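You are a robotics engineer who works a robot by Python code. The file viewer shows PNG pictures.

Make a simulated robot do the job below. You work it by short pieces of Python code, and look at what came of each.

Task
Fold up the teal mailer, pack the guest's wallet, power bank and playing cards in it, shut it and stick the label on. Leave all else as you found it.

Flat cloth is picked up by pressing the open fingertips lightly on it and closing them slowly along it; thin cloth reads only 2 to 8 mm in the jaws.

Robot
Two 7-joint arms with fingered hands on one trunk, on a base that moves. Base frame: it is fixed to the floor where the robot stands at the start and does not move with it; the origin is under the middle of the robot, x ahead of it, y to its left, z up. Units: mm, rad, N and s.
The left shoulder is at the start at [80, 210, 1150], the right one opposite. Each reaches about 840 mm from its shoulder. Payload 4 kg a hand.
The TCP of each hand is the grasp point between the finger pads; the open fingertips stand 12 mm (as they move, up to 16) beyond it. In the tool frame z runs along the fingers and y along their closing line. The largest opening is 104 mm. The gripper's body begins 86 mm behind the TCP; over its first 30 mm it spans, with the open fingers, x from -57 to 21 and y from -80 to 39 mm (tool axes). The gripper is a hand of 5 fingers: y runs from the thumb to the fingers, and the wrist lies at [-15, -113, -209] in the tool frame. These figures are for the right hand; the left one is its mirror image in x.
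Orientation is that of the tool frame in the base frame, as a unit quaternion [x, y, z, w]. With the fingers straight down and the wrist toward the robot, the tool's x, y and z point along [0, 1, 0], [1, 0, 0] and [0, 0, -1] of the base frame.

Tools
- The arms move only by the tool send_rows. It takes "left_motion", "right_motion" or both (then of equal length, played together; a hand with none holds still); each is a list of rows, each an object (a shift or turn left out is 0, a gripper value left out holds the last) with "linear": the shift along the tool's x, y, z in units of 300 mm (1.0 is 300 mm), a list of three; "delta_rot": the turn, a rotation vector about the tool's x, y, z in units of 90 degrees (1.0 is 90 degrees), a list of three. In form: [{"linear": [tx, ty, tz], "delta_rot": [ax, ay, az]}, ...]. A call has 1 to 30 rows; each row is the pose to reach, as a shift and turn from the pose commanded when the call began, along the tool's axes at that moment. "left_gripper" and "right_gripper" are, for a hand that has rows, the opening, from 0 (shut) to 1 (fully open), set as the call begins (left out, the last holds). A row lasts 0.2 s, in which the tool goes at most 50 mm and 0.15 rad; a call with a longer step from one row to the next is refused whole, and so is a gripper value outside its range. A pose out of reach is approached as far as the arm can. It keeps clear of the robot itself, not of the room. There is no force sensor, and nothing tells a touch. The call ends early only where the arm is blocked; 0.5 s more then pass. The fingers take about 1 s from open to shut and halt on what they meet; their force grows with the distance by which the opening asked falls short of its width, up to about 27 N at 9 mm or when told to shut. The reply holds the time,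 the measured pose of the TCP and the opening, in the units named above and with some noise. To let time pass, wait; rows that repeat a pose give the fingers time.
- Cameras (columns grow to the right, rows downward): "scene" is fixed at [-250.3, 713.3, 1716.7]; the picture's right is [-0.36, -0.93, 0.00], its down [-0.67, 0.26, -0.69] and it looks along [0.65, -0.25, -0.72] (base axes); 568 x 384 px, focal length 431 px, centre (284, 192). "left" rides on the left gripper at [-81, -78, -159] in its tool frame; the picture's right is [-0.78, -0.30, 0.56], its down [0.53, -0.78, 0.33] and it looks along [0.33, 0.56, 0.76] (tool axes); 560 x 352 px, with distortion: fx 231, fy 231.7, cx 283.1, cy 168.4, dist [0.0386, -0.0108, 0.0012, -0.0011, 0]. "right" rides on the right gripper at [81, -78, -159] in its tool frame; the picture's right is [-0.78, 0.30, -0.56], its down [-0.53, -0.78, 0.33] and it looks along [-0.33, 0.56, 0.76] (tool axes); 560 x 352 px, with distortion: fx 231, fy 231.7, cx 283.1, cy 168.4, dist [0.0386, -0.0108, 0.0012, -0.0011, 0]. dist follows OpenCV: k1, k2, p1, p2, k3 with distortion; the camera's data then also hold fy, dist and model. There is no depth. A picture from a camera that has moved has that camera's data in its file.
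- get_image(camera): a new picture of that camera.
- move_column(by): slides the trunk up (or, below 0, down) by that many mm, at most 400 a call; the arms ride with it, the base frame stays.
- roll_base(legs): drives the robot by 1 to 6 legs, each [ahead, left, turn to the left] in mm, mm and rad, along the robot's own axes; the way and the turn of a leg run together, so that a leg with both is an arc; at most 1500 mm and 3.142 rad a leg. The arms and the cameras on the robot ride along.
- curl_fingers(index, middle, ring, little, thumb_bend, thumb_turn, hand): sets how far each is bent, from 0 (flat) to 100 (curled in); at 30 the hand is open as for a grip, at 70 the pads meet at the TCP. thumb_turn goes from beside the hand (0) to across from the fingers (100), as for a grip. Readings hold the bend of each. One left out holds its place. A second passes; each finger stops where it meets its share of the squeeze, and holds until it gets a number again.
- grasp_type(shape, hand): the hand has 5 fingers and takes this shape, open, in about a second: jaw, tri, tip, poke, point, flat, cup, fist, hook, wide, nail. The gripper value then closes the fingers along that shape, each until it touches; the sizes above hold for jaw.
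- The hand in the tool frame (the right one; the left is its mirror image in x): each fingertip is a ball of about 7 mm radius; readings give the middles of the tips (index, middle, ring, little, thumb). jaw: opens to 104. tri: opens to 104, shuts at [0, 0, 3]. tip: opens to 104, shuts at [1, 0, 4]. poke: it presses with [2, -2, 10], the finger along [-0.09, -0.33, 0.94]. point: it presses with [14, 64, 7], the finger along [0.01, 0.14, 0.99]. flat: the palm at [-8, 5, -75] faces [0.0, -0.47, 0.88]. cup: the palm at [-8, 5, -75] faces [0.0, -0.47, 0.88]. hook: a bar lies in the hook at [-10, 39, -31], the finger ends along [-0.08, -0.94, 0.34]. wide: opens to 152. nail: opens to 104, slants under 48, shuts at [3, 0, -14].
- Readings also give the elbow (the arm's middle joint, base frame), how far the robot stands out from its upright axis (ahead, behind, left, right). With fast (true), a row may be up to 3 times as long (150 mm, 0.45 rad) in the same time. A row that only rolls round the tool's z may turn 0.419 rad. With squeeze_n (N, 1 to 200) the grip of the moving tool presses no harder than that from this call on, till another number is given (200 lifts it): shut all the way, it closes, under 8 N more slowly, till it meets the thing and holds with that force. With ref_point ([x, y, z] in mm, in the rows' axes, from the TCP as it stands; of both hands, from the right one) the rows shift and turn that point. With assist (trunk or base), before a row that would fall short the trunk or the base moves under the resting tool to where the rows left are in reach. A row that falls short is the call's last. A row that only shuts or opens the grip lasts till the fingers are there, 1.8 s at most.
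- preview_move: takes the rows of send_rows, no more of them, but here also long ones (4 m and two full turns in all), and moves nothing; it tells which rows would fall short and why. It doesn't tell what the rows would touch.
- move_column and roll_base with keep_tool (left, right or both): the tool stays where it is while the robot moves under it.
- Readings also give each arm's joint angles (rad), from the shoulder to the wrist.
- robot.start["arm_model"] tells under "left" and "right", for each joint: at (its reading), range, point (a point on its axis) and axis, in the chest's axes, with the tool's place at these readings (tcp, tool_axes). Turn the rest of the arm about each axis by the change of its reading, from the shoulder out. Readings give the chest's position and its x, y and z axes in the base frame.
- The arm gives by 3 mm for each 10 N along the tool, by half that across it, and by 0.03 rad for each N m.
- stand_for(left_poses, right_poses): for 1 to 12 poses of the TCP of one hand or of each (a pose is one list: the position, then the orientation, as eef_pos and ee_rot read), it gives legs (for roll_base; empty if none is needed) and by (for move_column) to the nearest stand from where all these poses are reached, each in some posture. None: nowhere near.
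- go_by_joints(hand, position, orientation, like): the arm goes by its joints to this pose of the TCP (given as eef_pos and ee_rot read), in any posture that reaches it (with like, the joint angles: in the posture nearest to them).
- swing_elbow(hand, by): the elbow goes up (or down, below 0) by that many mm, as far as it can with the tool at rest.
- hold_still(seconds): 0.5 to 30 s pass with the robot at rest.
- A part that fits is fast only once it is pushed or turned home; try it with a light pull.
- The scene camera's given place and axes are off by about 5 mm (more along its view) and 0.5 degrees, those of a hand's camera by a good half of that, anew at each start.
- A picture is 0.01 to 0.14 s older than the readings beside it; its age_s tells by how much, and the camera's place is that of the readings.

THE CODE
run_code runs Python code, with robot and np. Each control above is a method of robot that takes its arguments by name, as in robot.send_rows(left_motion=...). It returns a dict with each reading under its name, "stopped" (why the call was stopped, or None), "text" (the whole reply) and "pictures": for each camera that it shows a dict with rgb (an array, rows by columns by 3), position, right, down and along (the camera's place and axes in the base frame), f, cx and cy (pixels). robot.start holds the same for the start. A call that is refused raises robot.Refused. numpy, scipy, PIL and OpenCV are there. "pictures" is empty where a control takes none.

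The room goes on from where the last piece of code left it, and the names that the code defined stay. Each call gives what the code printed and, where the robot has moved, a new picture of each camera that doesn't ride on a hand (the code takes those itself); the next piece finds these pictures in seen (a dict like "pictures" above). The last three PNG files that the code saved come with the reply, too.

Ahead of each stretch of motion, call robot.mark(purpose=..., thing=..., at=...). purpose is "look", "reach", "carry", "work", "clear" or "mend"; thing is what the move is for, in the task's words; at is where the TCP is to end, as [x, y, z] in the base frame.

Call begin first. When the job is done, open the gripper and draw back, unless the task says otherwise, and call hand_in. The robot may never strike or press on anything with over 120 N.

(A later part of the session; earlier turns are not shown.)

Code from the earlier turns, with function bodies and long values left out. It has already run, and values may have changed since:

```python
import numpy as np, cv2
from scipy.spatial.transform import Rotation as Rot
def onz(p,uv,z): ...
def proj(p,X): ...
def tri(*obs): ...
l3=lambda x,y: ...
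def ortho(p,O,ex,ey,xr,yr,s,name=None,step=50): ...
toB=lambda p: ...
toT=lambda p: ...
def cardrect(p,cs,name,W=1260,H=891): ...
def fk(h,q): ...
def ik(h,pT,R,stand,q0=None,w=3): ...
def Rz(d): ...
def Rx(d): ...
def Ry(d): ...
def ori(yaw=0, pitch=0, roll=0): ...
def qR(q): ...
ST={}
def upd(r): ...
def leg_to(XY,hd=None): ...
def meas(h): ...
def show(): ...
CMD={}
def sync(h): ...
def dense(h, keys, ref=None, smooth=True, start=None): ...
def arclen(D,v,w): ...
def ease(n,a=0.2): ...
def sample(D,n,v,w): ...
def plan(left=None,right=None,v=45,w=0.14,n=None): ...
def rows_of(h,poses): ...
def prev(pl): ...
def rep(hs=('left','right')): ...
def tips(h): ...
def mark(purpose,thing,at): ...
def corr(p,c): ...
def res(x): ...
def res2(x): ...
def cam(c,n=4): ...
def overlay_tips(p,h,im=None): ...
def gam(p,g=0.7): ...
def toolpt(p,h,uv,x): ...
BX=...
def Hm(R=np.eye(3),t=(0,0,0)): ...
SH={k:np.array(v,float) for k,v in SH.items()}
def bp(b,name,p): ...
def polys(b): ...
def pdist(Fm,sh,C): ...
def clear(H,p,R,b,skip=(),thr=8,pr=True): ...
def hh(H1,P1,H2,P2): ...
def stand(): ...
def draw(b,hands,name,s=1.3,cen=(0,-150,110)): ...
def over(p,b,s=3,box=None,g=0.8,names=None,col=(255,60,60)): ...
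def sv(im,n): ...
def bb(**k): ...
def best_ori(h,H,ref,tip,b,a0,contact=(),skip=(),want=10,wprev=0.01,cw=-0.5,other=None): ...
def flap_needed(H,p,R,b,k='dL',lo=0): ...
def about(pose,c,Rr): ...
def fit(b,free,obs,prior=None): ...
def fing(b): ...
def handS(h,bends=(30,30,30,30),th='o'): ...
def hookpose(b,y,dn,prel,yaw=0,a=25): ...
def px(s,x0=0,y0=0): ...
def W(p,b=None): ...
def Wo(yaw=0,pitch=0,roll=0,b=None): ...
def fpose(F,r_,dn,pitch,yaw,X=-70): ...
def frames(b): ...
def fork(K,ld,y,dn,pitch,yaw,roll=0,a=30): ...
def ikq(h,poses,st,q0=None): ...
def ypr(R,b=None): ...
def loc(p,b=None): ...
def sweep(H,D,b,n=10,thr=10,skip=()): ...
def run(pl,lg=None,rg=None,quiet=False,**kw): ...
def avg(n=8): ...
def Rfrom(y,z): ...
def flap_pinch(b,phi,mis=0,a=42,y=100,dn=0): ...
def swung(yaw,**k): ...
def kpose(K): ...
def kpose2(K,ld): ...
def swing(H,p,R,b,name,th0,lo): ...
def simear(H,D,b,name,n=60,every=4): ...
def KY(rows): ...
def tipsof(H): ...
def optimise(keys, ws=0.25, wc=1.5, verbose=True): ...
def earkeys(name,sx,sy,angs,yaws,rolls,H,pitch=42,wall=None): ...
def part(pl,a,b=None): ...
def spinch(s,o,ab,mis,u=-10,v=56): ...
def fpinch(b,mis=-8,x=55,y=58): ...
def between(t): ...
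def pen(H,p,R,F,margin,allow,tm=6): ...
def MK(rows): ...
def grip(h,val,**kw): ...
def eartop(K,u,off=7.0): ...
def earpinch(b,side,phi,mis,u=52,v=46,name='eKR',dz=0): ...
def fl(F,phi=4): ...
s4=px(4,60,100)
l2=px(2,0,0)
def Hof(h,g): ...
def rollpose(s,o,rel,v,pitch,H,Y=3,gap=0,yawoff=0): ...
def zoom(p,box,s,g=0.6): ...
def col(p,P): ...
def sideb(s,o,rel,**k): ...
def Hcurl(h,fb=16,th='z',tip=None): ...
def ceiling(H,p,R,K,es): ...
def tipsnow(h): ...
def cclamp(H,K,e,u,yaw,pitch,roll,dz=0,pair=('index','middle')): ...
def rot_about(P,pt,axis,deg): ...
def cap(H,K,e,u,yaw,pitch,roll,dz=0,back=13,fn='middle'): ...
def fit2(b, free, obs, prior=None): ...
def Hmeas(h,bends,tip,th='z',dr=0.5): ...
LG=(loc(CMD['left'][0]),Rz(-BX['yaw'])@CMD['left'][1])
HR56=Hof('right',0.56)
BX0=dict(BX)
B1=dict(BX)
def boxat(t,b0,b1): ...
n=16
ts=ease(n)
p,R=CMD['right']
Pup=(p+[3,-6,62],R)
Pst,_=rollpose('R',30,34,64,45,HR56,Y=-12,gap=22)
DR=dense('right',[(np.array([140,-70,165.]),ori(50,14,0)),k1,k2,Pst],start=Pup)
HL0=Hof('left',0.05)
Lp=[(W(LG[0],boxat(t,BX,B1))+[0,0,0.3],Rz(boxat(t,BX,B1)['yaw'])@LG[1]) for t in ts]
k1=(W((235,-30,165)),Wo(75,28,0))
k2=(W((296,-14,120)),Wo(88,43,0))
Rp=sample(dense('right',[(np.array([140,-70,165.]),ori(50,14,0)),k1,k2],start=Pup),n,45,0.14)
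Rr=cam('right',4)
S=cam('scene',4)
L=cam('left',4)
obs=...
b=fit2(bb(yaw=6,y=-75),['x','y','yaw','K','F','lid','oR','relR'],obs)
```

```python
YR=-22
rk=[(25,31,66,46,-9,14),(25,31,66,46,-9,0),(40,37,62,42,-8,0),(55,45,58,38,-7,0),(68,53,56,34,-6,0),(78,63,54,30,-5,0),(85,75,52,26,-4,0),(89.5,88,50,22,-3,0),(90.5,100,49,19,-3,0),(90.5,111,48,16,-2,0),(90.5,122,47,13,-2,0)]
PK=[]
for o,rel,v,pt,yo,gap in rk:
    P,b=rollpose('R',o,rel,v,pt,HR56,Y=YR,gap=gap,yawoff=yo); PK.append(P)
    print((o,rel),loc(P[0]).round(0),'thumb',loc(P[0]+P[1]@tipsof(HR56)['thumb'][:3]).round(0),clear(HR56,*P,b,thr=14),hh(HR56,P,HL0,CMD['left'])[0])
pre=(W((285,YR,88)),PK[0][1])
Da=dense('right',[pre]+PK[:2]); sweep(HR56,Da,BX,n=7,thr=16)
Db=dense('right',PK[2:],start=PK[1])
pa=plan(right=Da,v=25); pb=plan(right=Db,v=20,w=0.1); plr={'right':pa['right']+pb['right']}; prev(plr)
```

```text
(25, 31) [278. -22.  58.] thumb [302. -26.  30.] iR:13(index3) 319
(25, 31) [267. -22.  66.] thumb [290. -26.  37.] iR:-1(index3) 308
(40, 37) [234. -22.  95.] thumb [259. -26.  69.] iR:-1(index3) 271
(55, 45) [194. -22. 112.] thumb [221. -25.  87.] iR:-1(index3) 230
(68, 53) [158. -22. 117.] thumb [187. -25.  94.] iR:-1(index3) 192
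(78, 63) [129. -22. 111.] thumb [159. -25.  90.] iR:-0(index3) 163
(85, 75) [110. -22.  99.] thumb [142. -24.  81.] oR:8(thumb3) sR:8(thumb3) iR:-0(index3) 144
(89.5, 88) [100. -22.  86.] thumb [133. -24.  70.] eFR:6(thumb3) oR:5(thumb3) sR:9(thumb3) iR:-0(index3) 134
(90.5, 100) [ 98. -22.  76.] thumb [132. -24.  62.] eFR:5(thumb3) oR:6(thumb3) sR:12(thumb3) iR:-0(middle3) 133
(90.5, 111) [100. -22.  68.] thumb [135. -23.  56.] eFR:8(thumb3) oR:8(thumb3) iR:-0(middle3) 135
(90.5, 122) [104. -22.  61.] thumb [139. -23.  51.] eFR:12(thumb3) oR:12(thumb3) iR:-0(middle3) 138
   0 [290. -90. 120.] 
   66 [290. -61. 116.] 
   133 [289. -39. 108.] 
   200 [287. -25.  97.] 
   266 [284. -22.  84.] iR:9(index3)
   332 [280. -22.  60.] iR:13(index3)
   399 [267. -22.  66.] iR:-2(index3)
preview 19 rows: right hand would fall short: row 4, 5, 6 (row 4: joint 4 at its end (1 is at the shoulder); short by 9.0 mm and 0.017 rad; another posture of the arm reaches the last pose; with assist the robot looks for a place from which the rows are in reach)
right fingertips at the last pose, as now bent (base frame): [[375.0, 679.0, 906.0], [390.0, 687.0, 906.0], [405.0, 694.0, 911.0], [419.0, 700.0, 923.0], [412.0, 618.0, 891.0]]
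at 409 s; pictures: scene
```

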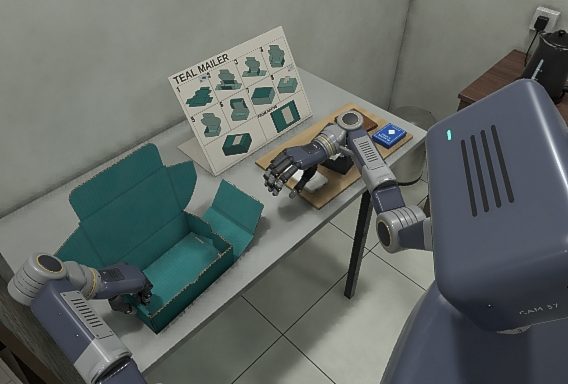

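```python
YR=-33
rk=[(25,31,66,45,-14,15),(25,31,66,45,-14,1),(40,37,62,42,-12,1),(55,45,58,38,-10,1),(68,53,56,34,-8,1),(78,63,54,30,-6,0),(85,75,52,26,-5,0),(89.5,88,50,22,-4,0),(90.5,100,49,19,-3,0),(90.5,111,48,16,-2,0),(90.5,122,47,13,-2,0)]
PK=[]
for o,rel,v,pt,yo,gap in rk:
    P,b=rollpose('R',o,rel,v,pt,HR56,Y=YR,gap=gap,yawoff=yo); PK.append(P)
pre=(W((291,YR-6,84)),PK[0][1])
Da=dense('right',[pre]+PK[:2]); sweep(HR56,Da,BX,n=7,thr=16)
Db=dense('right',PK[2:],start=PK[1])
pa=plan(right=Da,v=25); pb=plan(right=Db,v=20,w=0.1); plr={'right':pa['right']+pb['right']}
t=robot.preview_move(right_motion=rows_of('right',plr['right']))['text']; print(t[:300])
if 'every row is in reach' in t:
    mark('work','teal mailer: right side wall',PK[-1][0])
    run(plr)
    b=sideb('R',90,122)
    Rr=cam('right',4);S=cam('scene',4);L=cam('left',4)
    sv(over(S,b,4,(60,100,360,384)),'s4.png'); sv(over(Rr,b,2),'r2.png'); sv(over(L,b,2),'l2.png')
    print([loc(t).round(1).tolist() for t in tips('right')],ST['right_bend']); rep(['left'])
```

```text
0 [290. -90. 120.] 
   66 [291. -70. 112.] 
   133 [292. -53. 102.] 
   200 [291. -42.  90.] 
   266 [289. -37.  76.] iR:13(index3)
   332 [281. -33.  59.] iR:14(index3)
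   399 [267. -33.  66.] iR:-1(index3)
every row is in reach
right fingertips at the last pose, as now bent (base frame): [[365.0, 674.0, 906.0], [380.0, 681.0, 906.0], [396.0, 689.0, 911.0], [409.0, 695.0, 923.0], [403.0, 613.0, 891.0]]
right at [ 39.2 -95.9  62.4] err [-0.8  1.9  1.1] rot err deg [0.3 0.2 0.1] w 59.1 elb [ 246.3 -365.2  168.2] q [0.08, 0.95, -0.3, 0.84, 1.11, -1.6, -1.36]
[[65.4, -35.9, 67.1], [66.9, -18.2, 67.0], [68.3, -1.6, 70.7], [69.9, 13.5, 83.3], [138.2, -32.3, 50.8]] [47.0, 47.0, 47.0, 48.0, 48.0, 100.0]
left at [-180.  -111.4   54.3] err [2.2 2.  1. ] rot err deg [ 0.2 -0.1 -0. ] w 7.4 elb [-288.2 -378.9  176.3] q [0.34, 0.99, -0.4, 0.87, 1.0, -1.83, -1.54]
at 413 s; pictures: scene, s4.png, r2.png, l2.png
```

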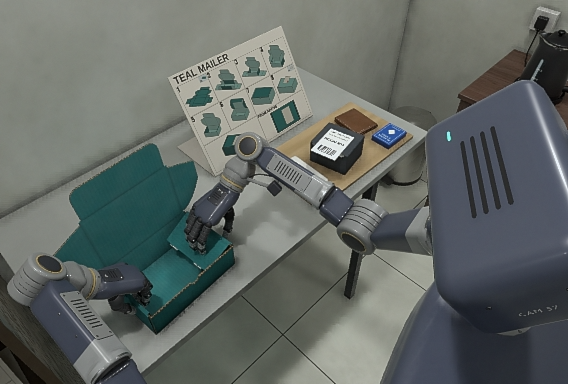

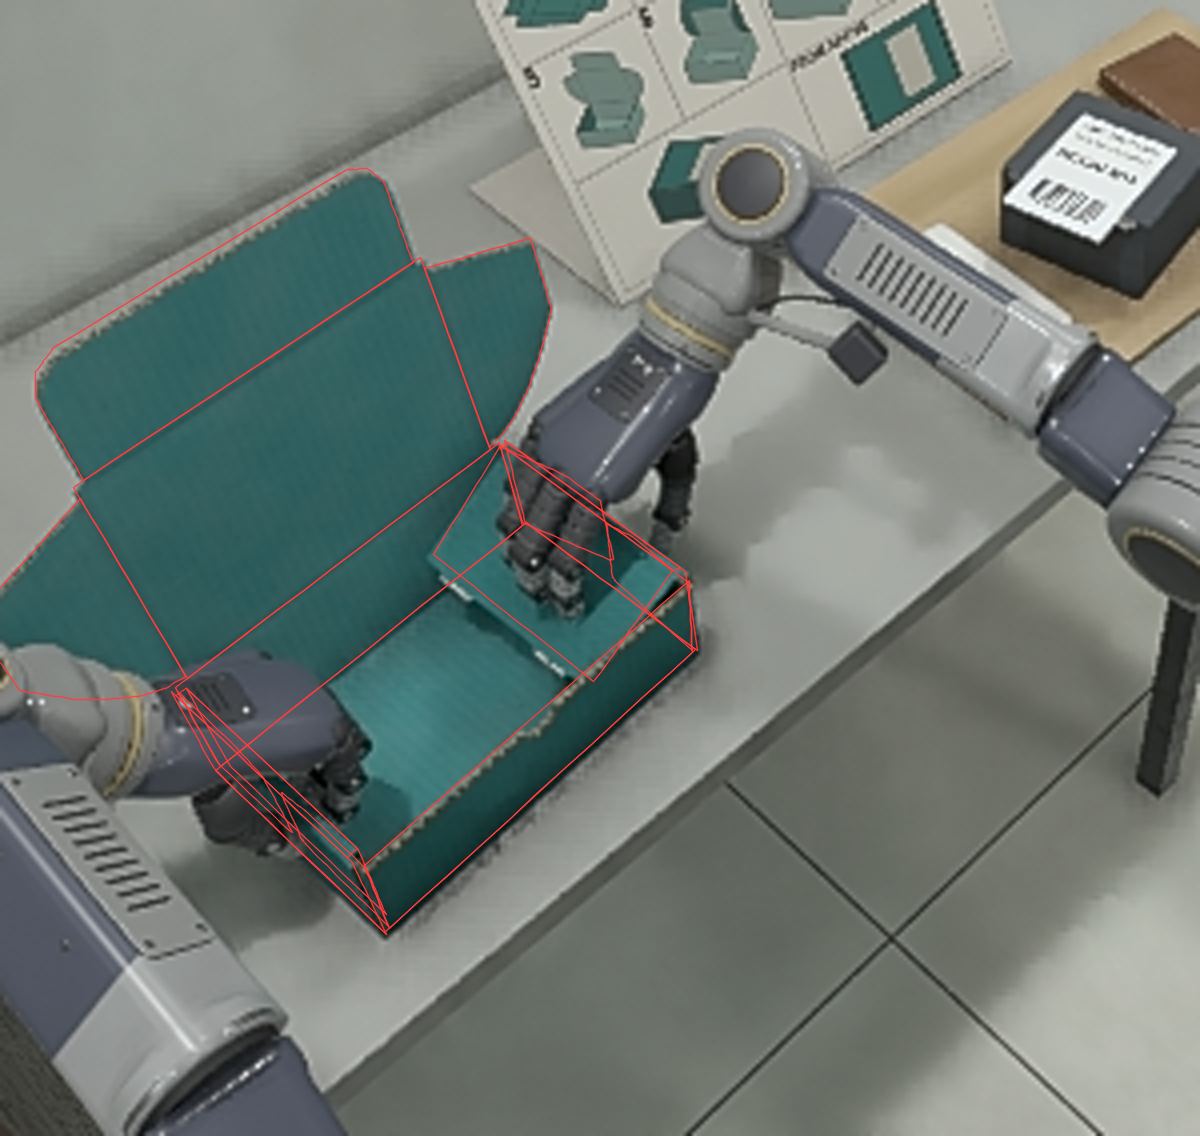

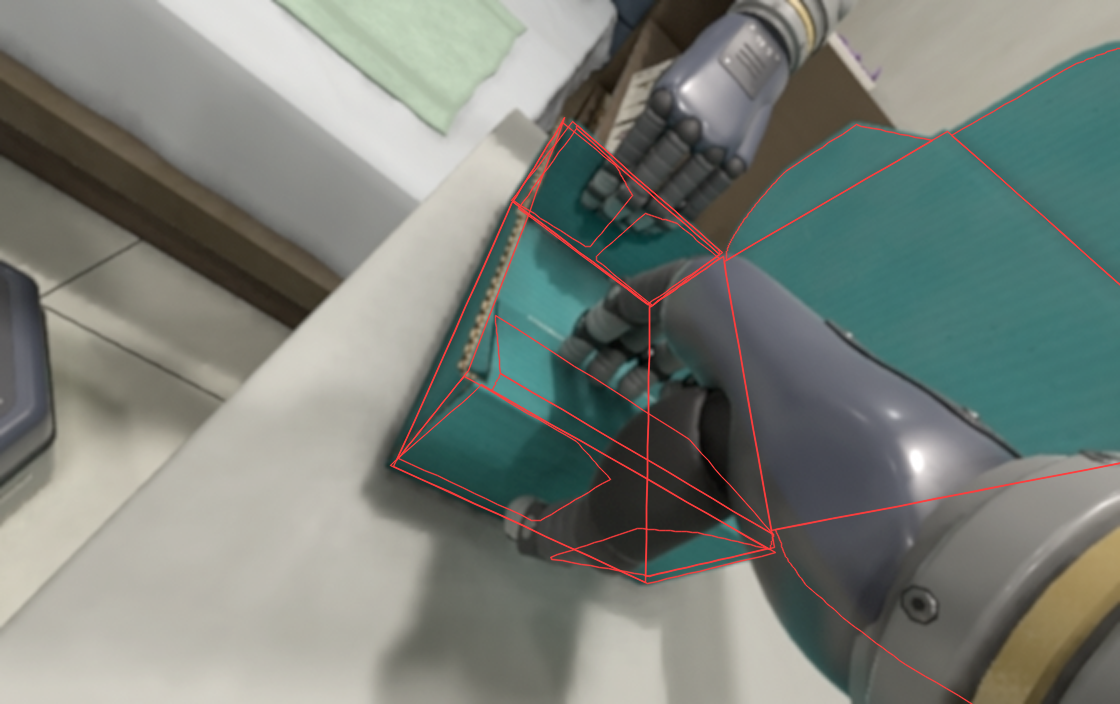

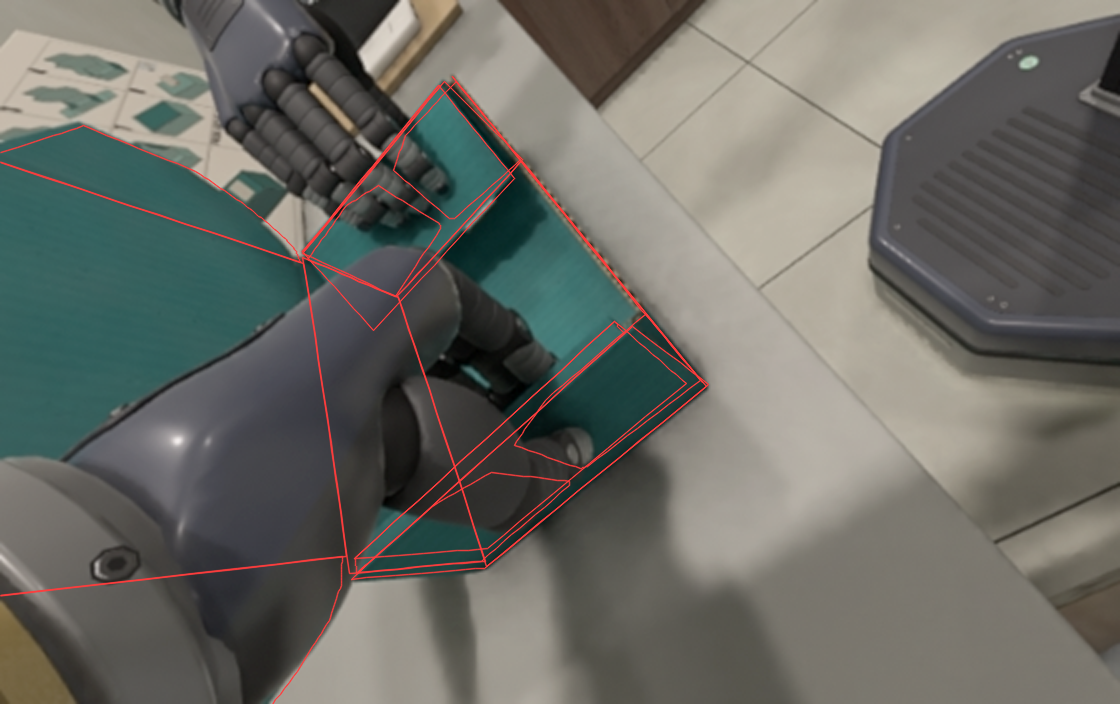

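```python
P=KY([(105,YR,51,89,3,0)])[0]
mark('work','teal mailer: right inner wall',P[0])
run(plan(right=dense('right',[P]),v=4,w=0.05,n=5),rg=0.27)
print([loc(t).round(1).tolist() for t in tips('right')],ST['right_bend'])
if ST['right_width']<36:
    P=KY([(114.5,YR,43,90,0,0)])[0]
    mark('work','teal mailer: right tabs',P[0])
    run(plan(right=dense('right',[P]),v=4,w=0.05,n=5),rg=0.0,squeeze_n=200)
    print([loc(t).round(1).tolist() for t in tips('right')],ST['right_bend'])
b=sideb('R',90,180)
Rr=cam('right',4);S=cam('scene',4);L=cam('left',4)
sv(over(S,b,4,(60,100,360,384)),'s4.png'); sv(over(Rr,b,2),'r2.png'); sv(over(L,b,2),'l2.png')
```

```text
right at [ 39.2 -97.   51.5] err [-1.9  0.7  0.5] rot err deg [-0.1 -0.1 -0. ] w 39.7 elb [ 239.9 -359.3  179.3] q [0.04, 0.99, -0.38, 0.83, 1.0, -1.61, -1.31]
[[75.7, -37.5, 48.8], [73.5, -20.1, 49.6], [77.0, -3.6, 52.4], [79.4, 12.1, 65.3], [124.6, -33.1, 48.7]] [55.0, 54.0, 55.0, 58.0, 57.0, 100.0]
at 414 s; pictures: scene, s4.png, r2.png, l2.png
```

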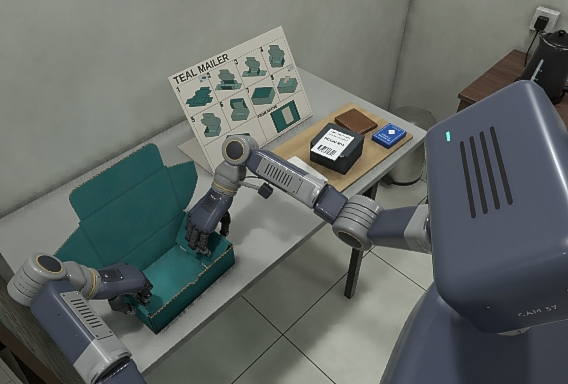

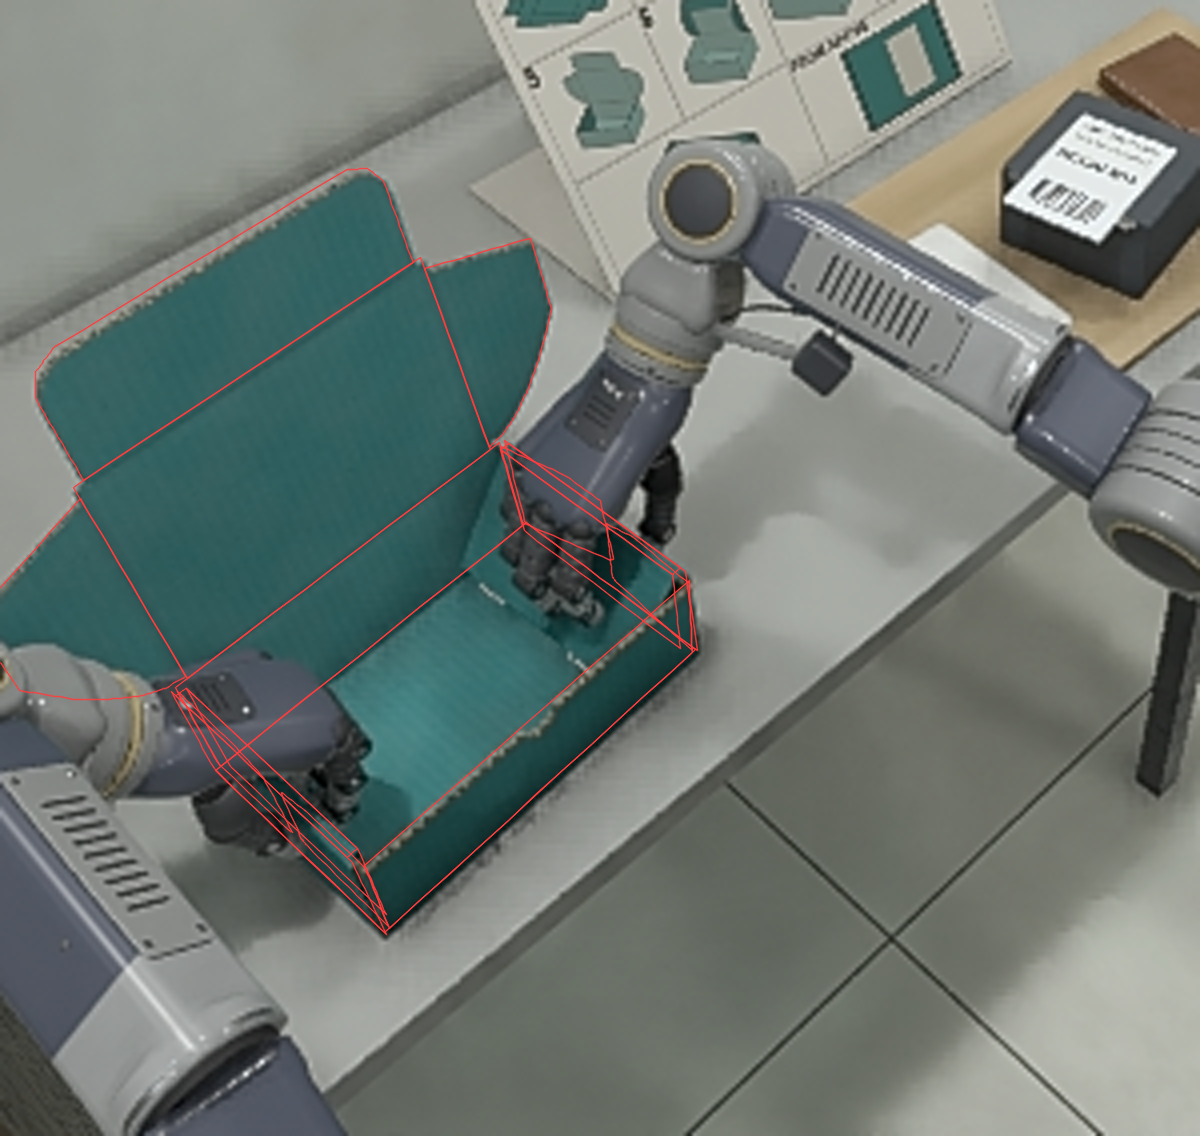

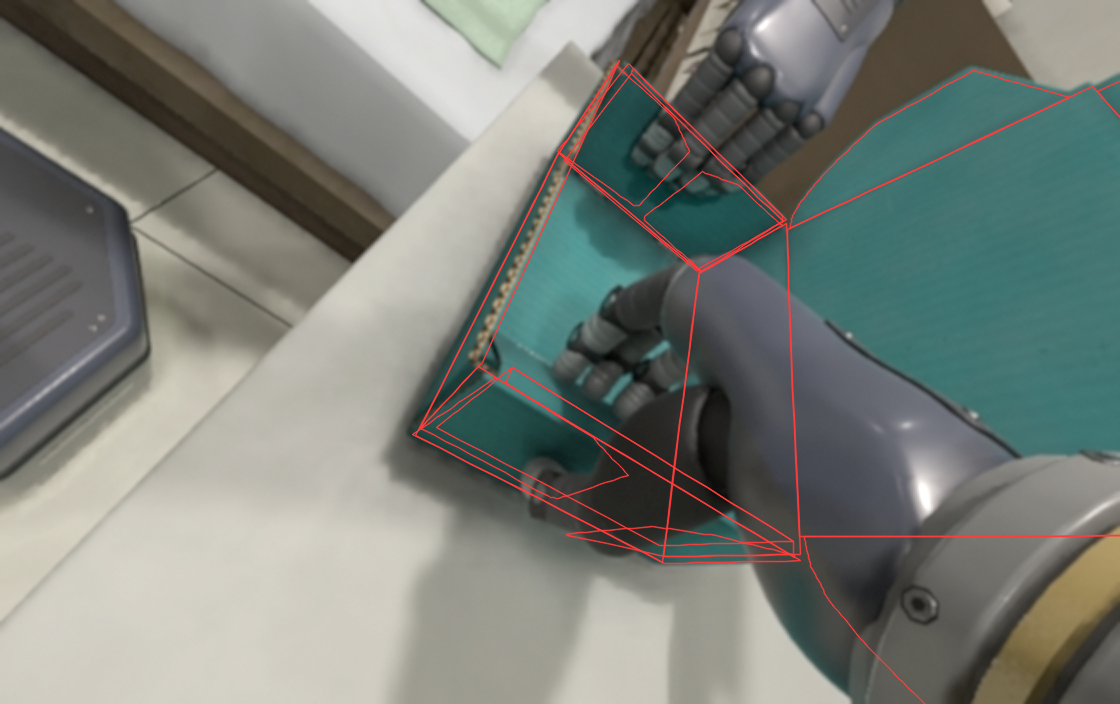

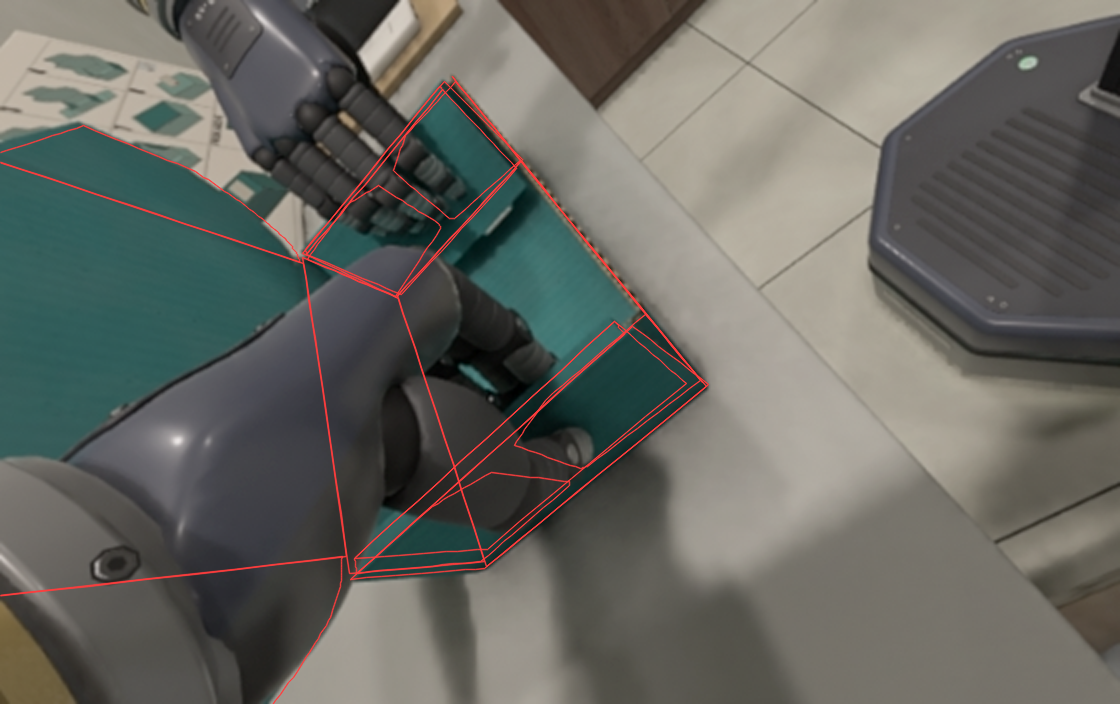

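```python
P_,Tt=tipsnow('right'); print(Tt.round(1),[loc(t).round(1).tolist() for t in P_])
Rr=cam('right',8); L=cam('left',8)
sv(zoom(Rr,(200,130,350,260),8),'r8.png'); sv(zoom(L,(140,25,290,155),8),'l8.png'); sv(zoom(Rr,(270,20,410,150),8,0.5),'r8b.png')
```

```text
[[  5.4  27.9   4.8]
 [-11.2  29.4   3.8]
 [-29.   27.    0.7]
 [-43.7  25.5 -11.4]
 [ -0.8 -20.5   2.2]] [[76.8, -37.9, 47.7], [75.6, -21.3, 48.7], [78.5, -3.5, 51.7], [80.9, 11.1, 63.7], [125.3, -32.6, 47.7]]
at 414 s; pictures: scene, r8.png, l8.png, r8b.png
```

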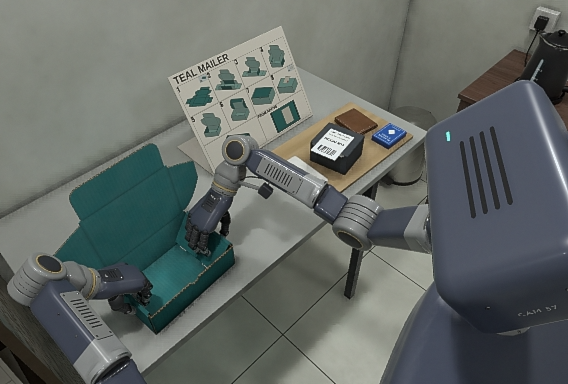

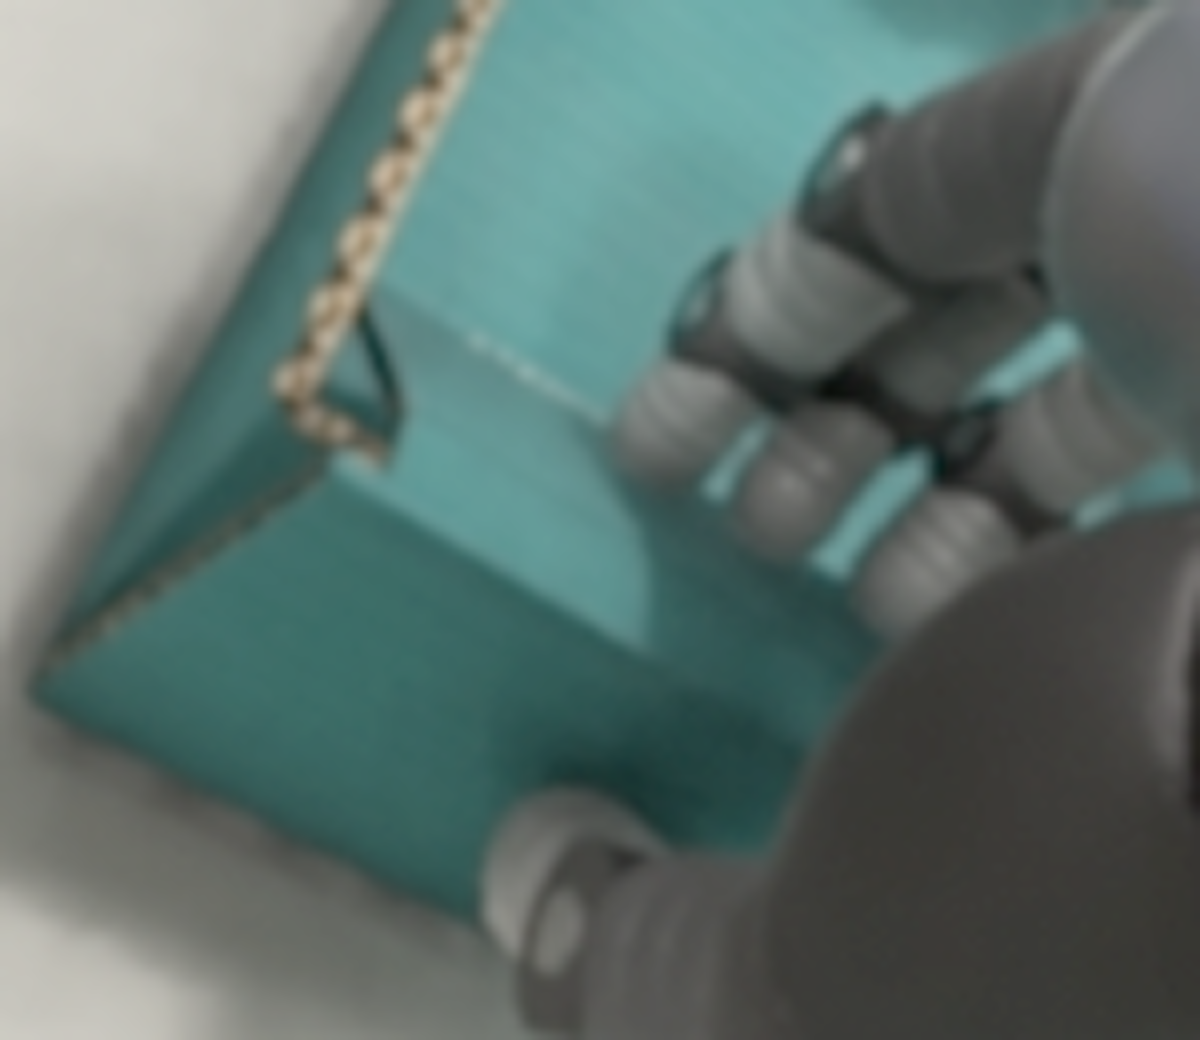

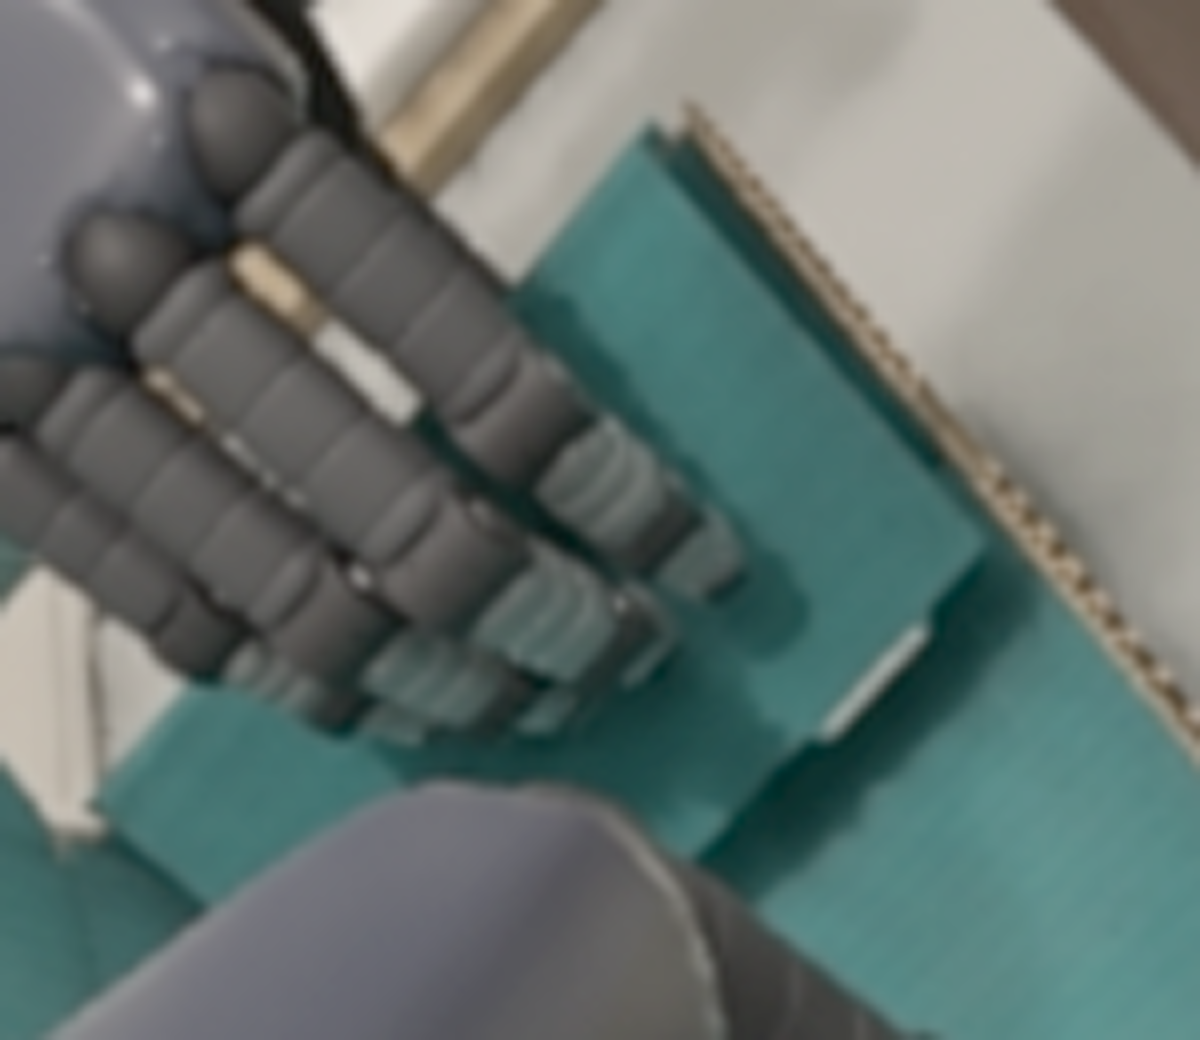

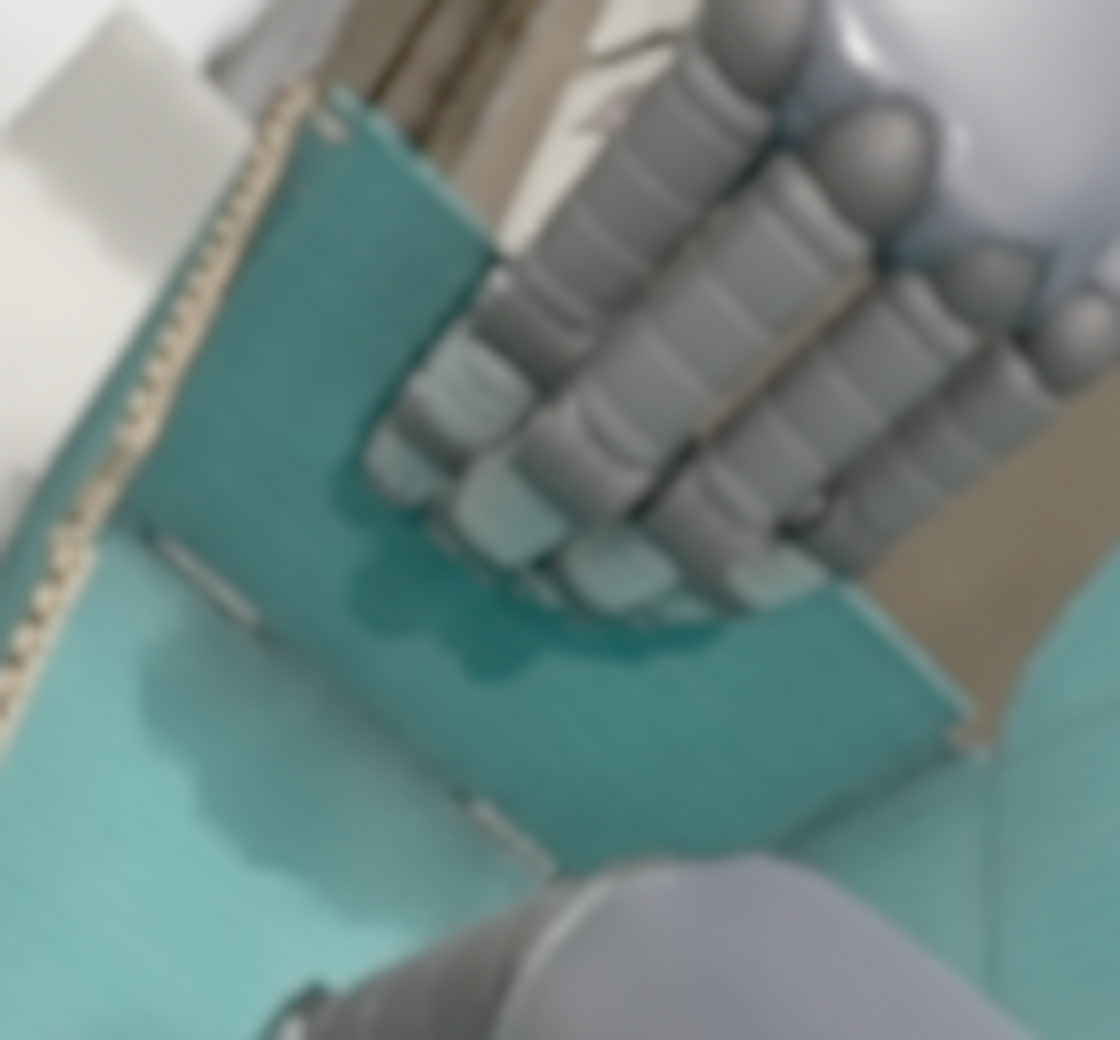

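```python
P=KY([(113,YR,43,90,0,0)])[0]
mark('work','teal mailer: right tabs',P[0])
run(plan(right=dense('right',[P]),v=3,w=0.05,n=6),rg=0.0,squeeze_n=200)
print([loc(t).round(1).tolist() for t in tips('right')],ST['right_bend'])
b=sideb('R',90,180)
Rr=cam('right',4);S=cam('scene',4);L=cam('left',8)
P_,Tt=tipsnow('right'); print(Tt.round(1))
sv(over(S,b,4,(60,100,360,384)),'s4.png'); sv(zoom(Rr,(200,130,350,260),8),'r8.png'); sv(zoom(L,(140,25,290,155),8),'l8.png')
```

```text
right at [ 48.1 -96.4  44.8] err [-1.   0.7  1.8] rot err deg [ 0.2 -0.2  0. ] w 24.6 elb [ 239.8 -356.7  179.7] q [0.04, 1.0, -0.4, 0.81, 0.97, -1.61, -1.32]
[[92.3, -38.3, 40.6], [92.0, -21.5, 41.4], [89.9, -4.9, 46.0], [93.0, 11.1, 57.4], [123.1, -33.6, 43.7]] [61.0, 61.0, 59.0, 63.0, 63.0, 100.0]
[[  5.1  19.2   4.3]
 [-11.5  20.4   3.3]
 [-28.6  22.4   0.3]
 [-44.1  19.6 -11.7]
 [  0.8 -10.5   1.3]]
at 416 s; pictures: scene, s4.png, r8.png, l8.png
```

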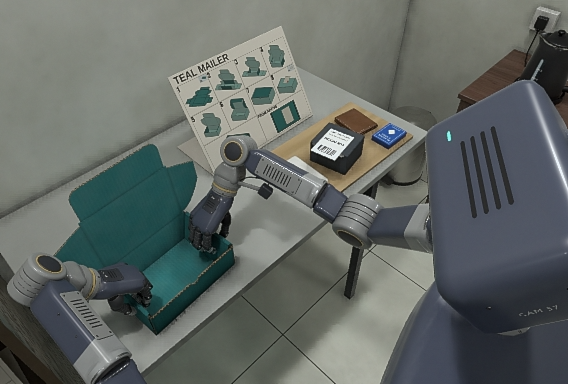

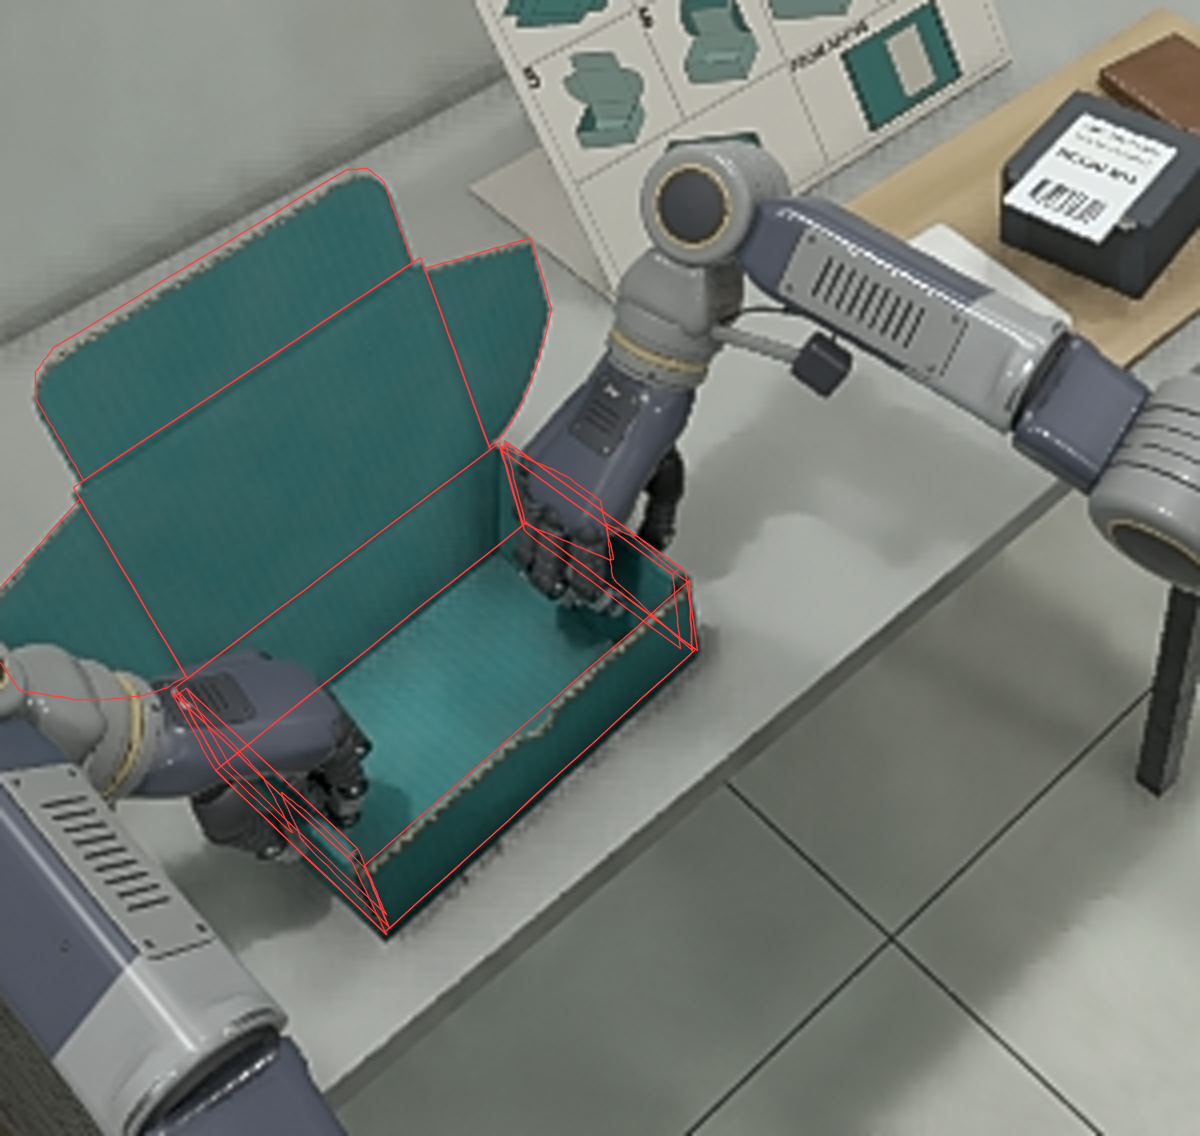

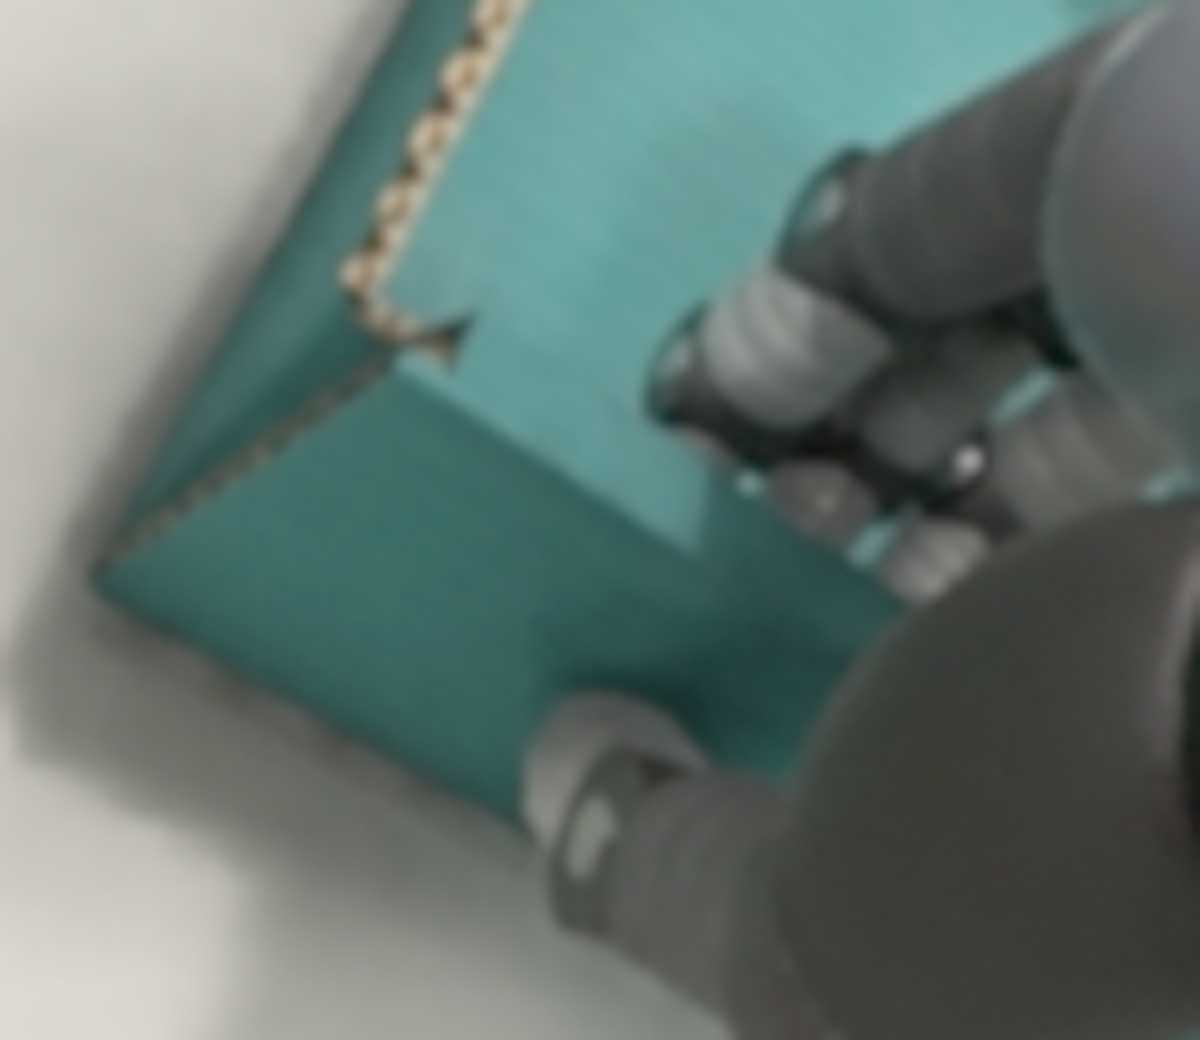

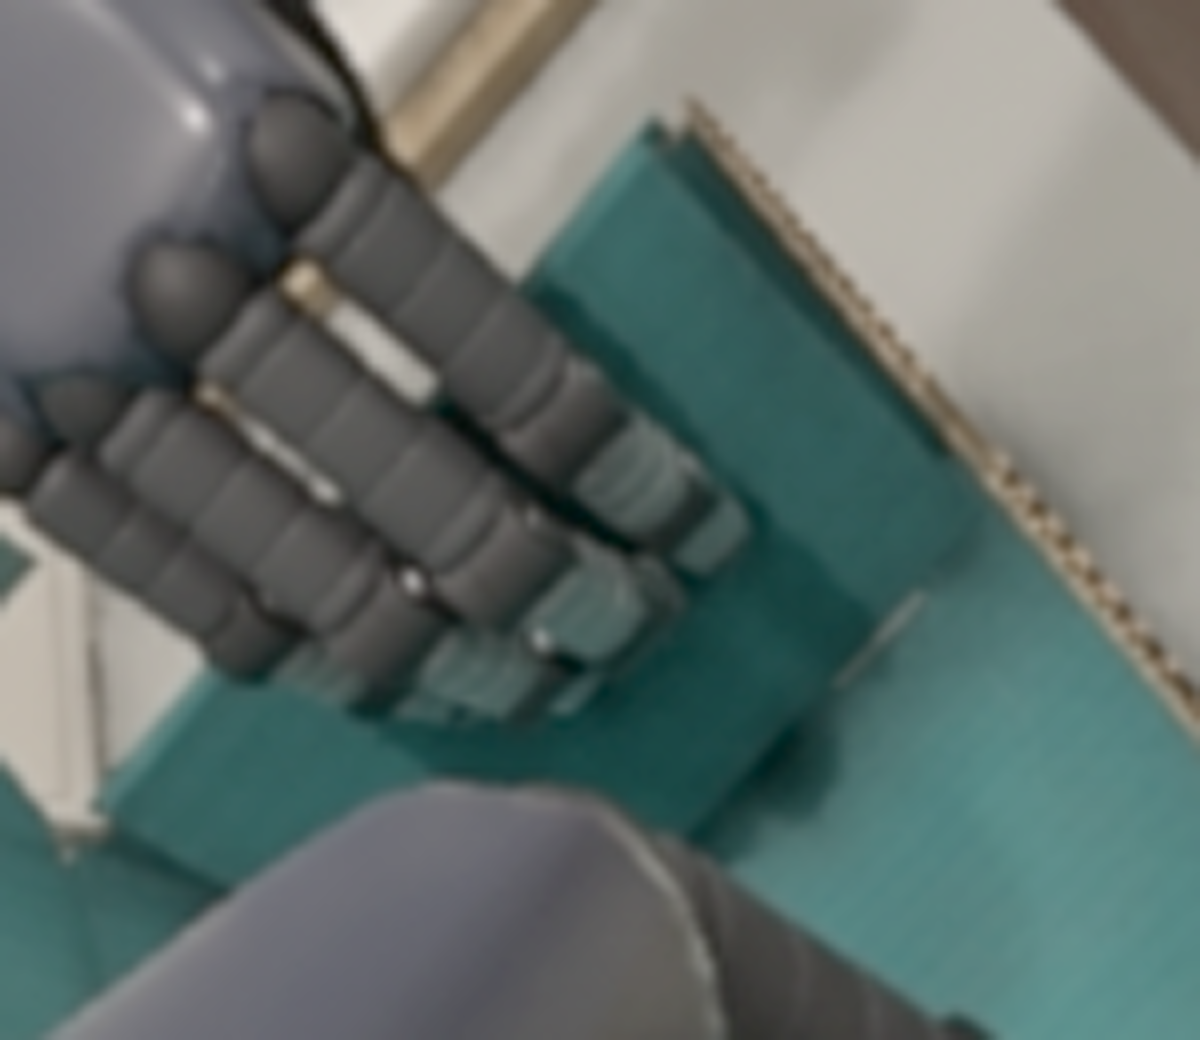

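```python
P=KY([(114,YR,44,90,10,0)])[0]
mark('work','teal mailer: right tabs',P[0])
run(plan(right=dense('right',[P]),v=3,w=0.045,n=5),rg=0.0)
print([loc(t).round(1).tolist() for t in tips('right')],ST['right_bend'])
Rr=cam('right',4);L=cam('left',8)
P_,Tt=tipsnow('right'); print(Tt.round(1))
sv(zoom(Rr,(200,130,350,260),8),'r8.png'); sv(zoom(L,(140,25,290,155),8),'l8.png')
```

```text
right at [ 50.  -95.4  43.2] err [-0.   1.6 -0.8] rot err deg [ 0.  -0.3  0.3] w 15.2 elb [ 247.  -363.1  171.3] q [0.08, 0.97, -0.32, 0.77, 1.08, -1.61, -1.43]
[[102.0, -38.1, 42.3], [100.7, -20.1, 42.8], [101.3, -4.2, 46.8], [101.2, 10.9, 57.6], [120.1, -31.6, 42.1]] [68.0, 67.0, 65.0, 66.0, 66.0, 100.0]
[[  5.8  12.2   3.5]
 [-11.6  13.    2.6]
 [-27.8  13.9  -0.3]
 [-42.5  15.7 -11.1]
 [ -0.2  -5.7   0.3]]
at 417 s; pictures: scene, r8.png, l8.png
```

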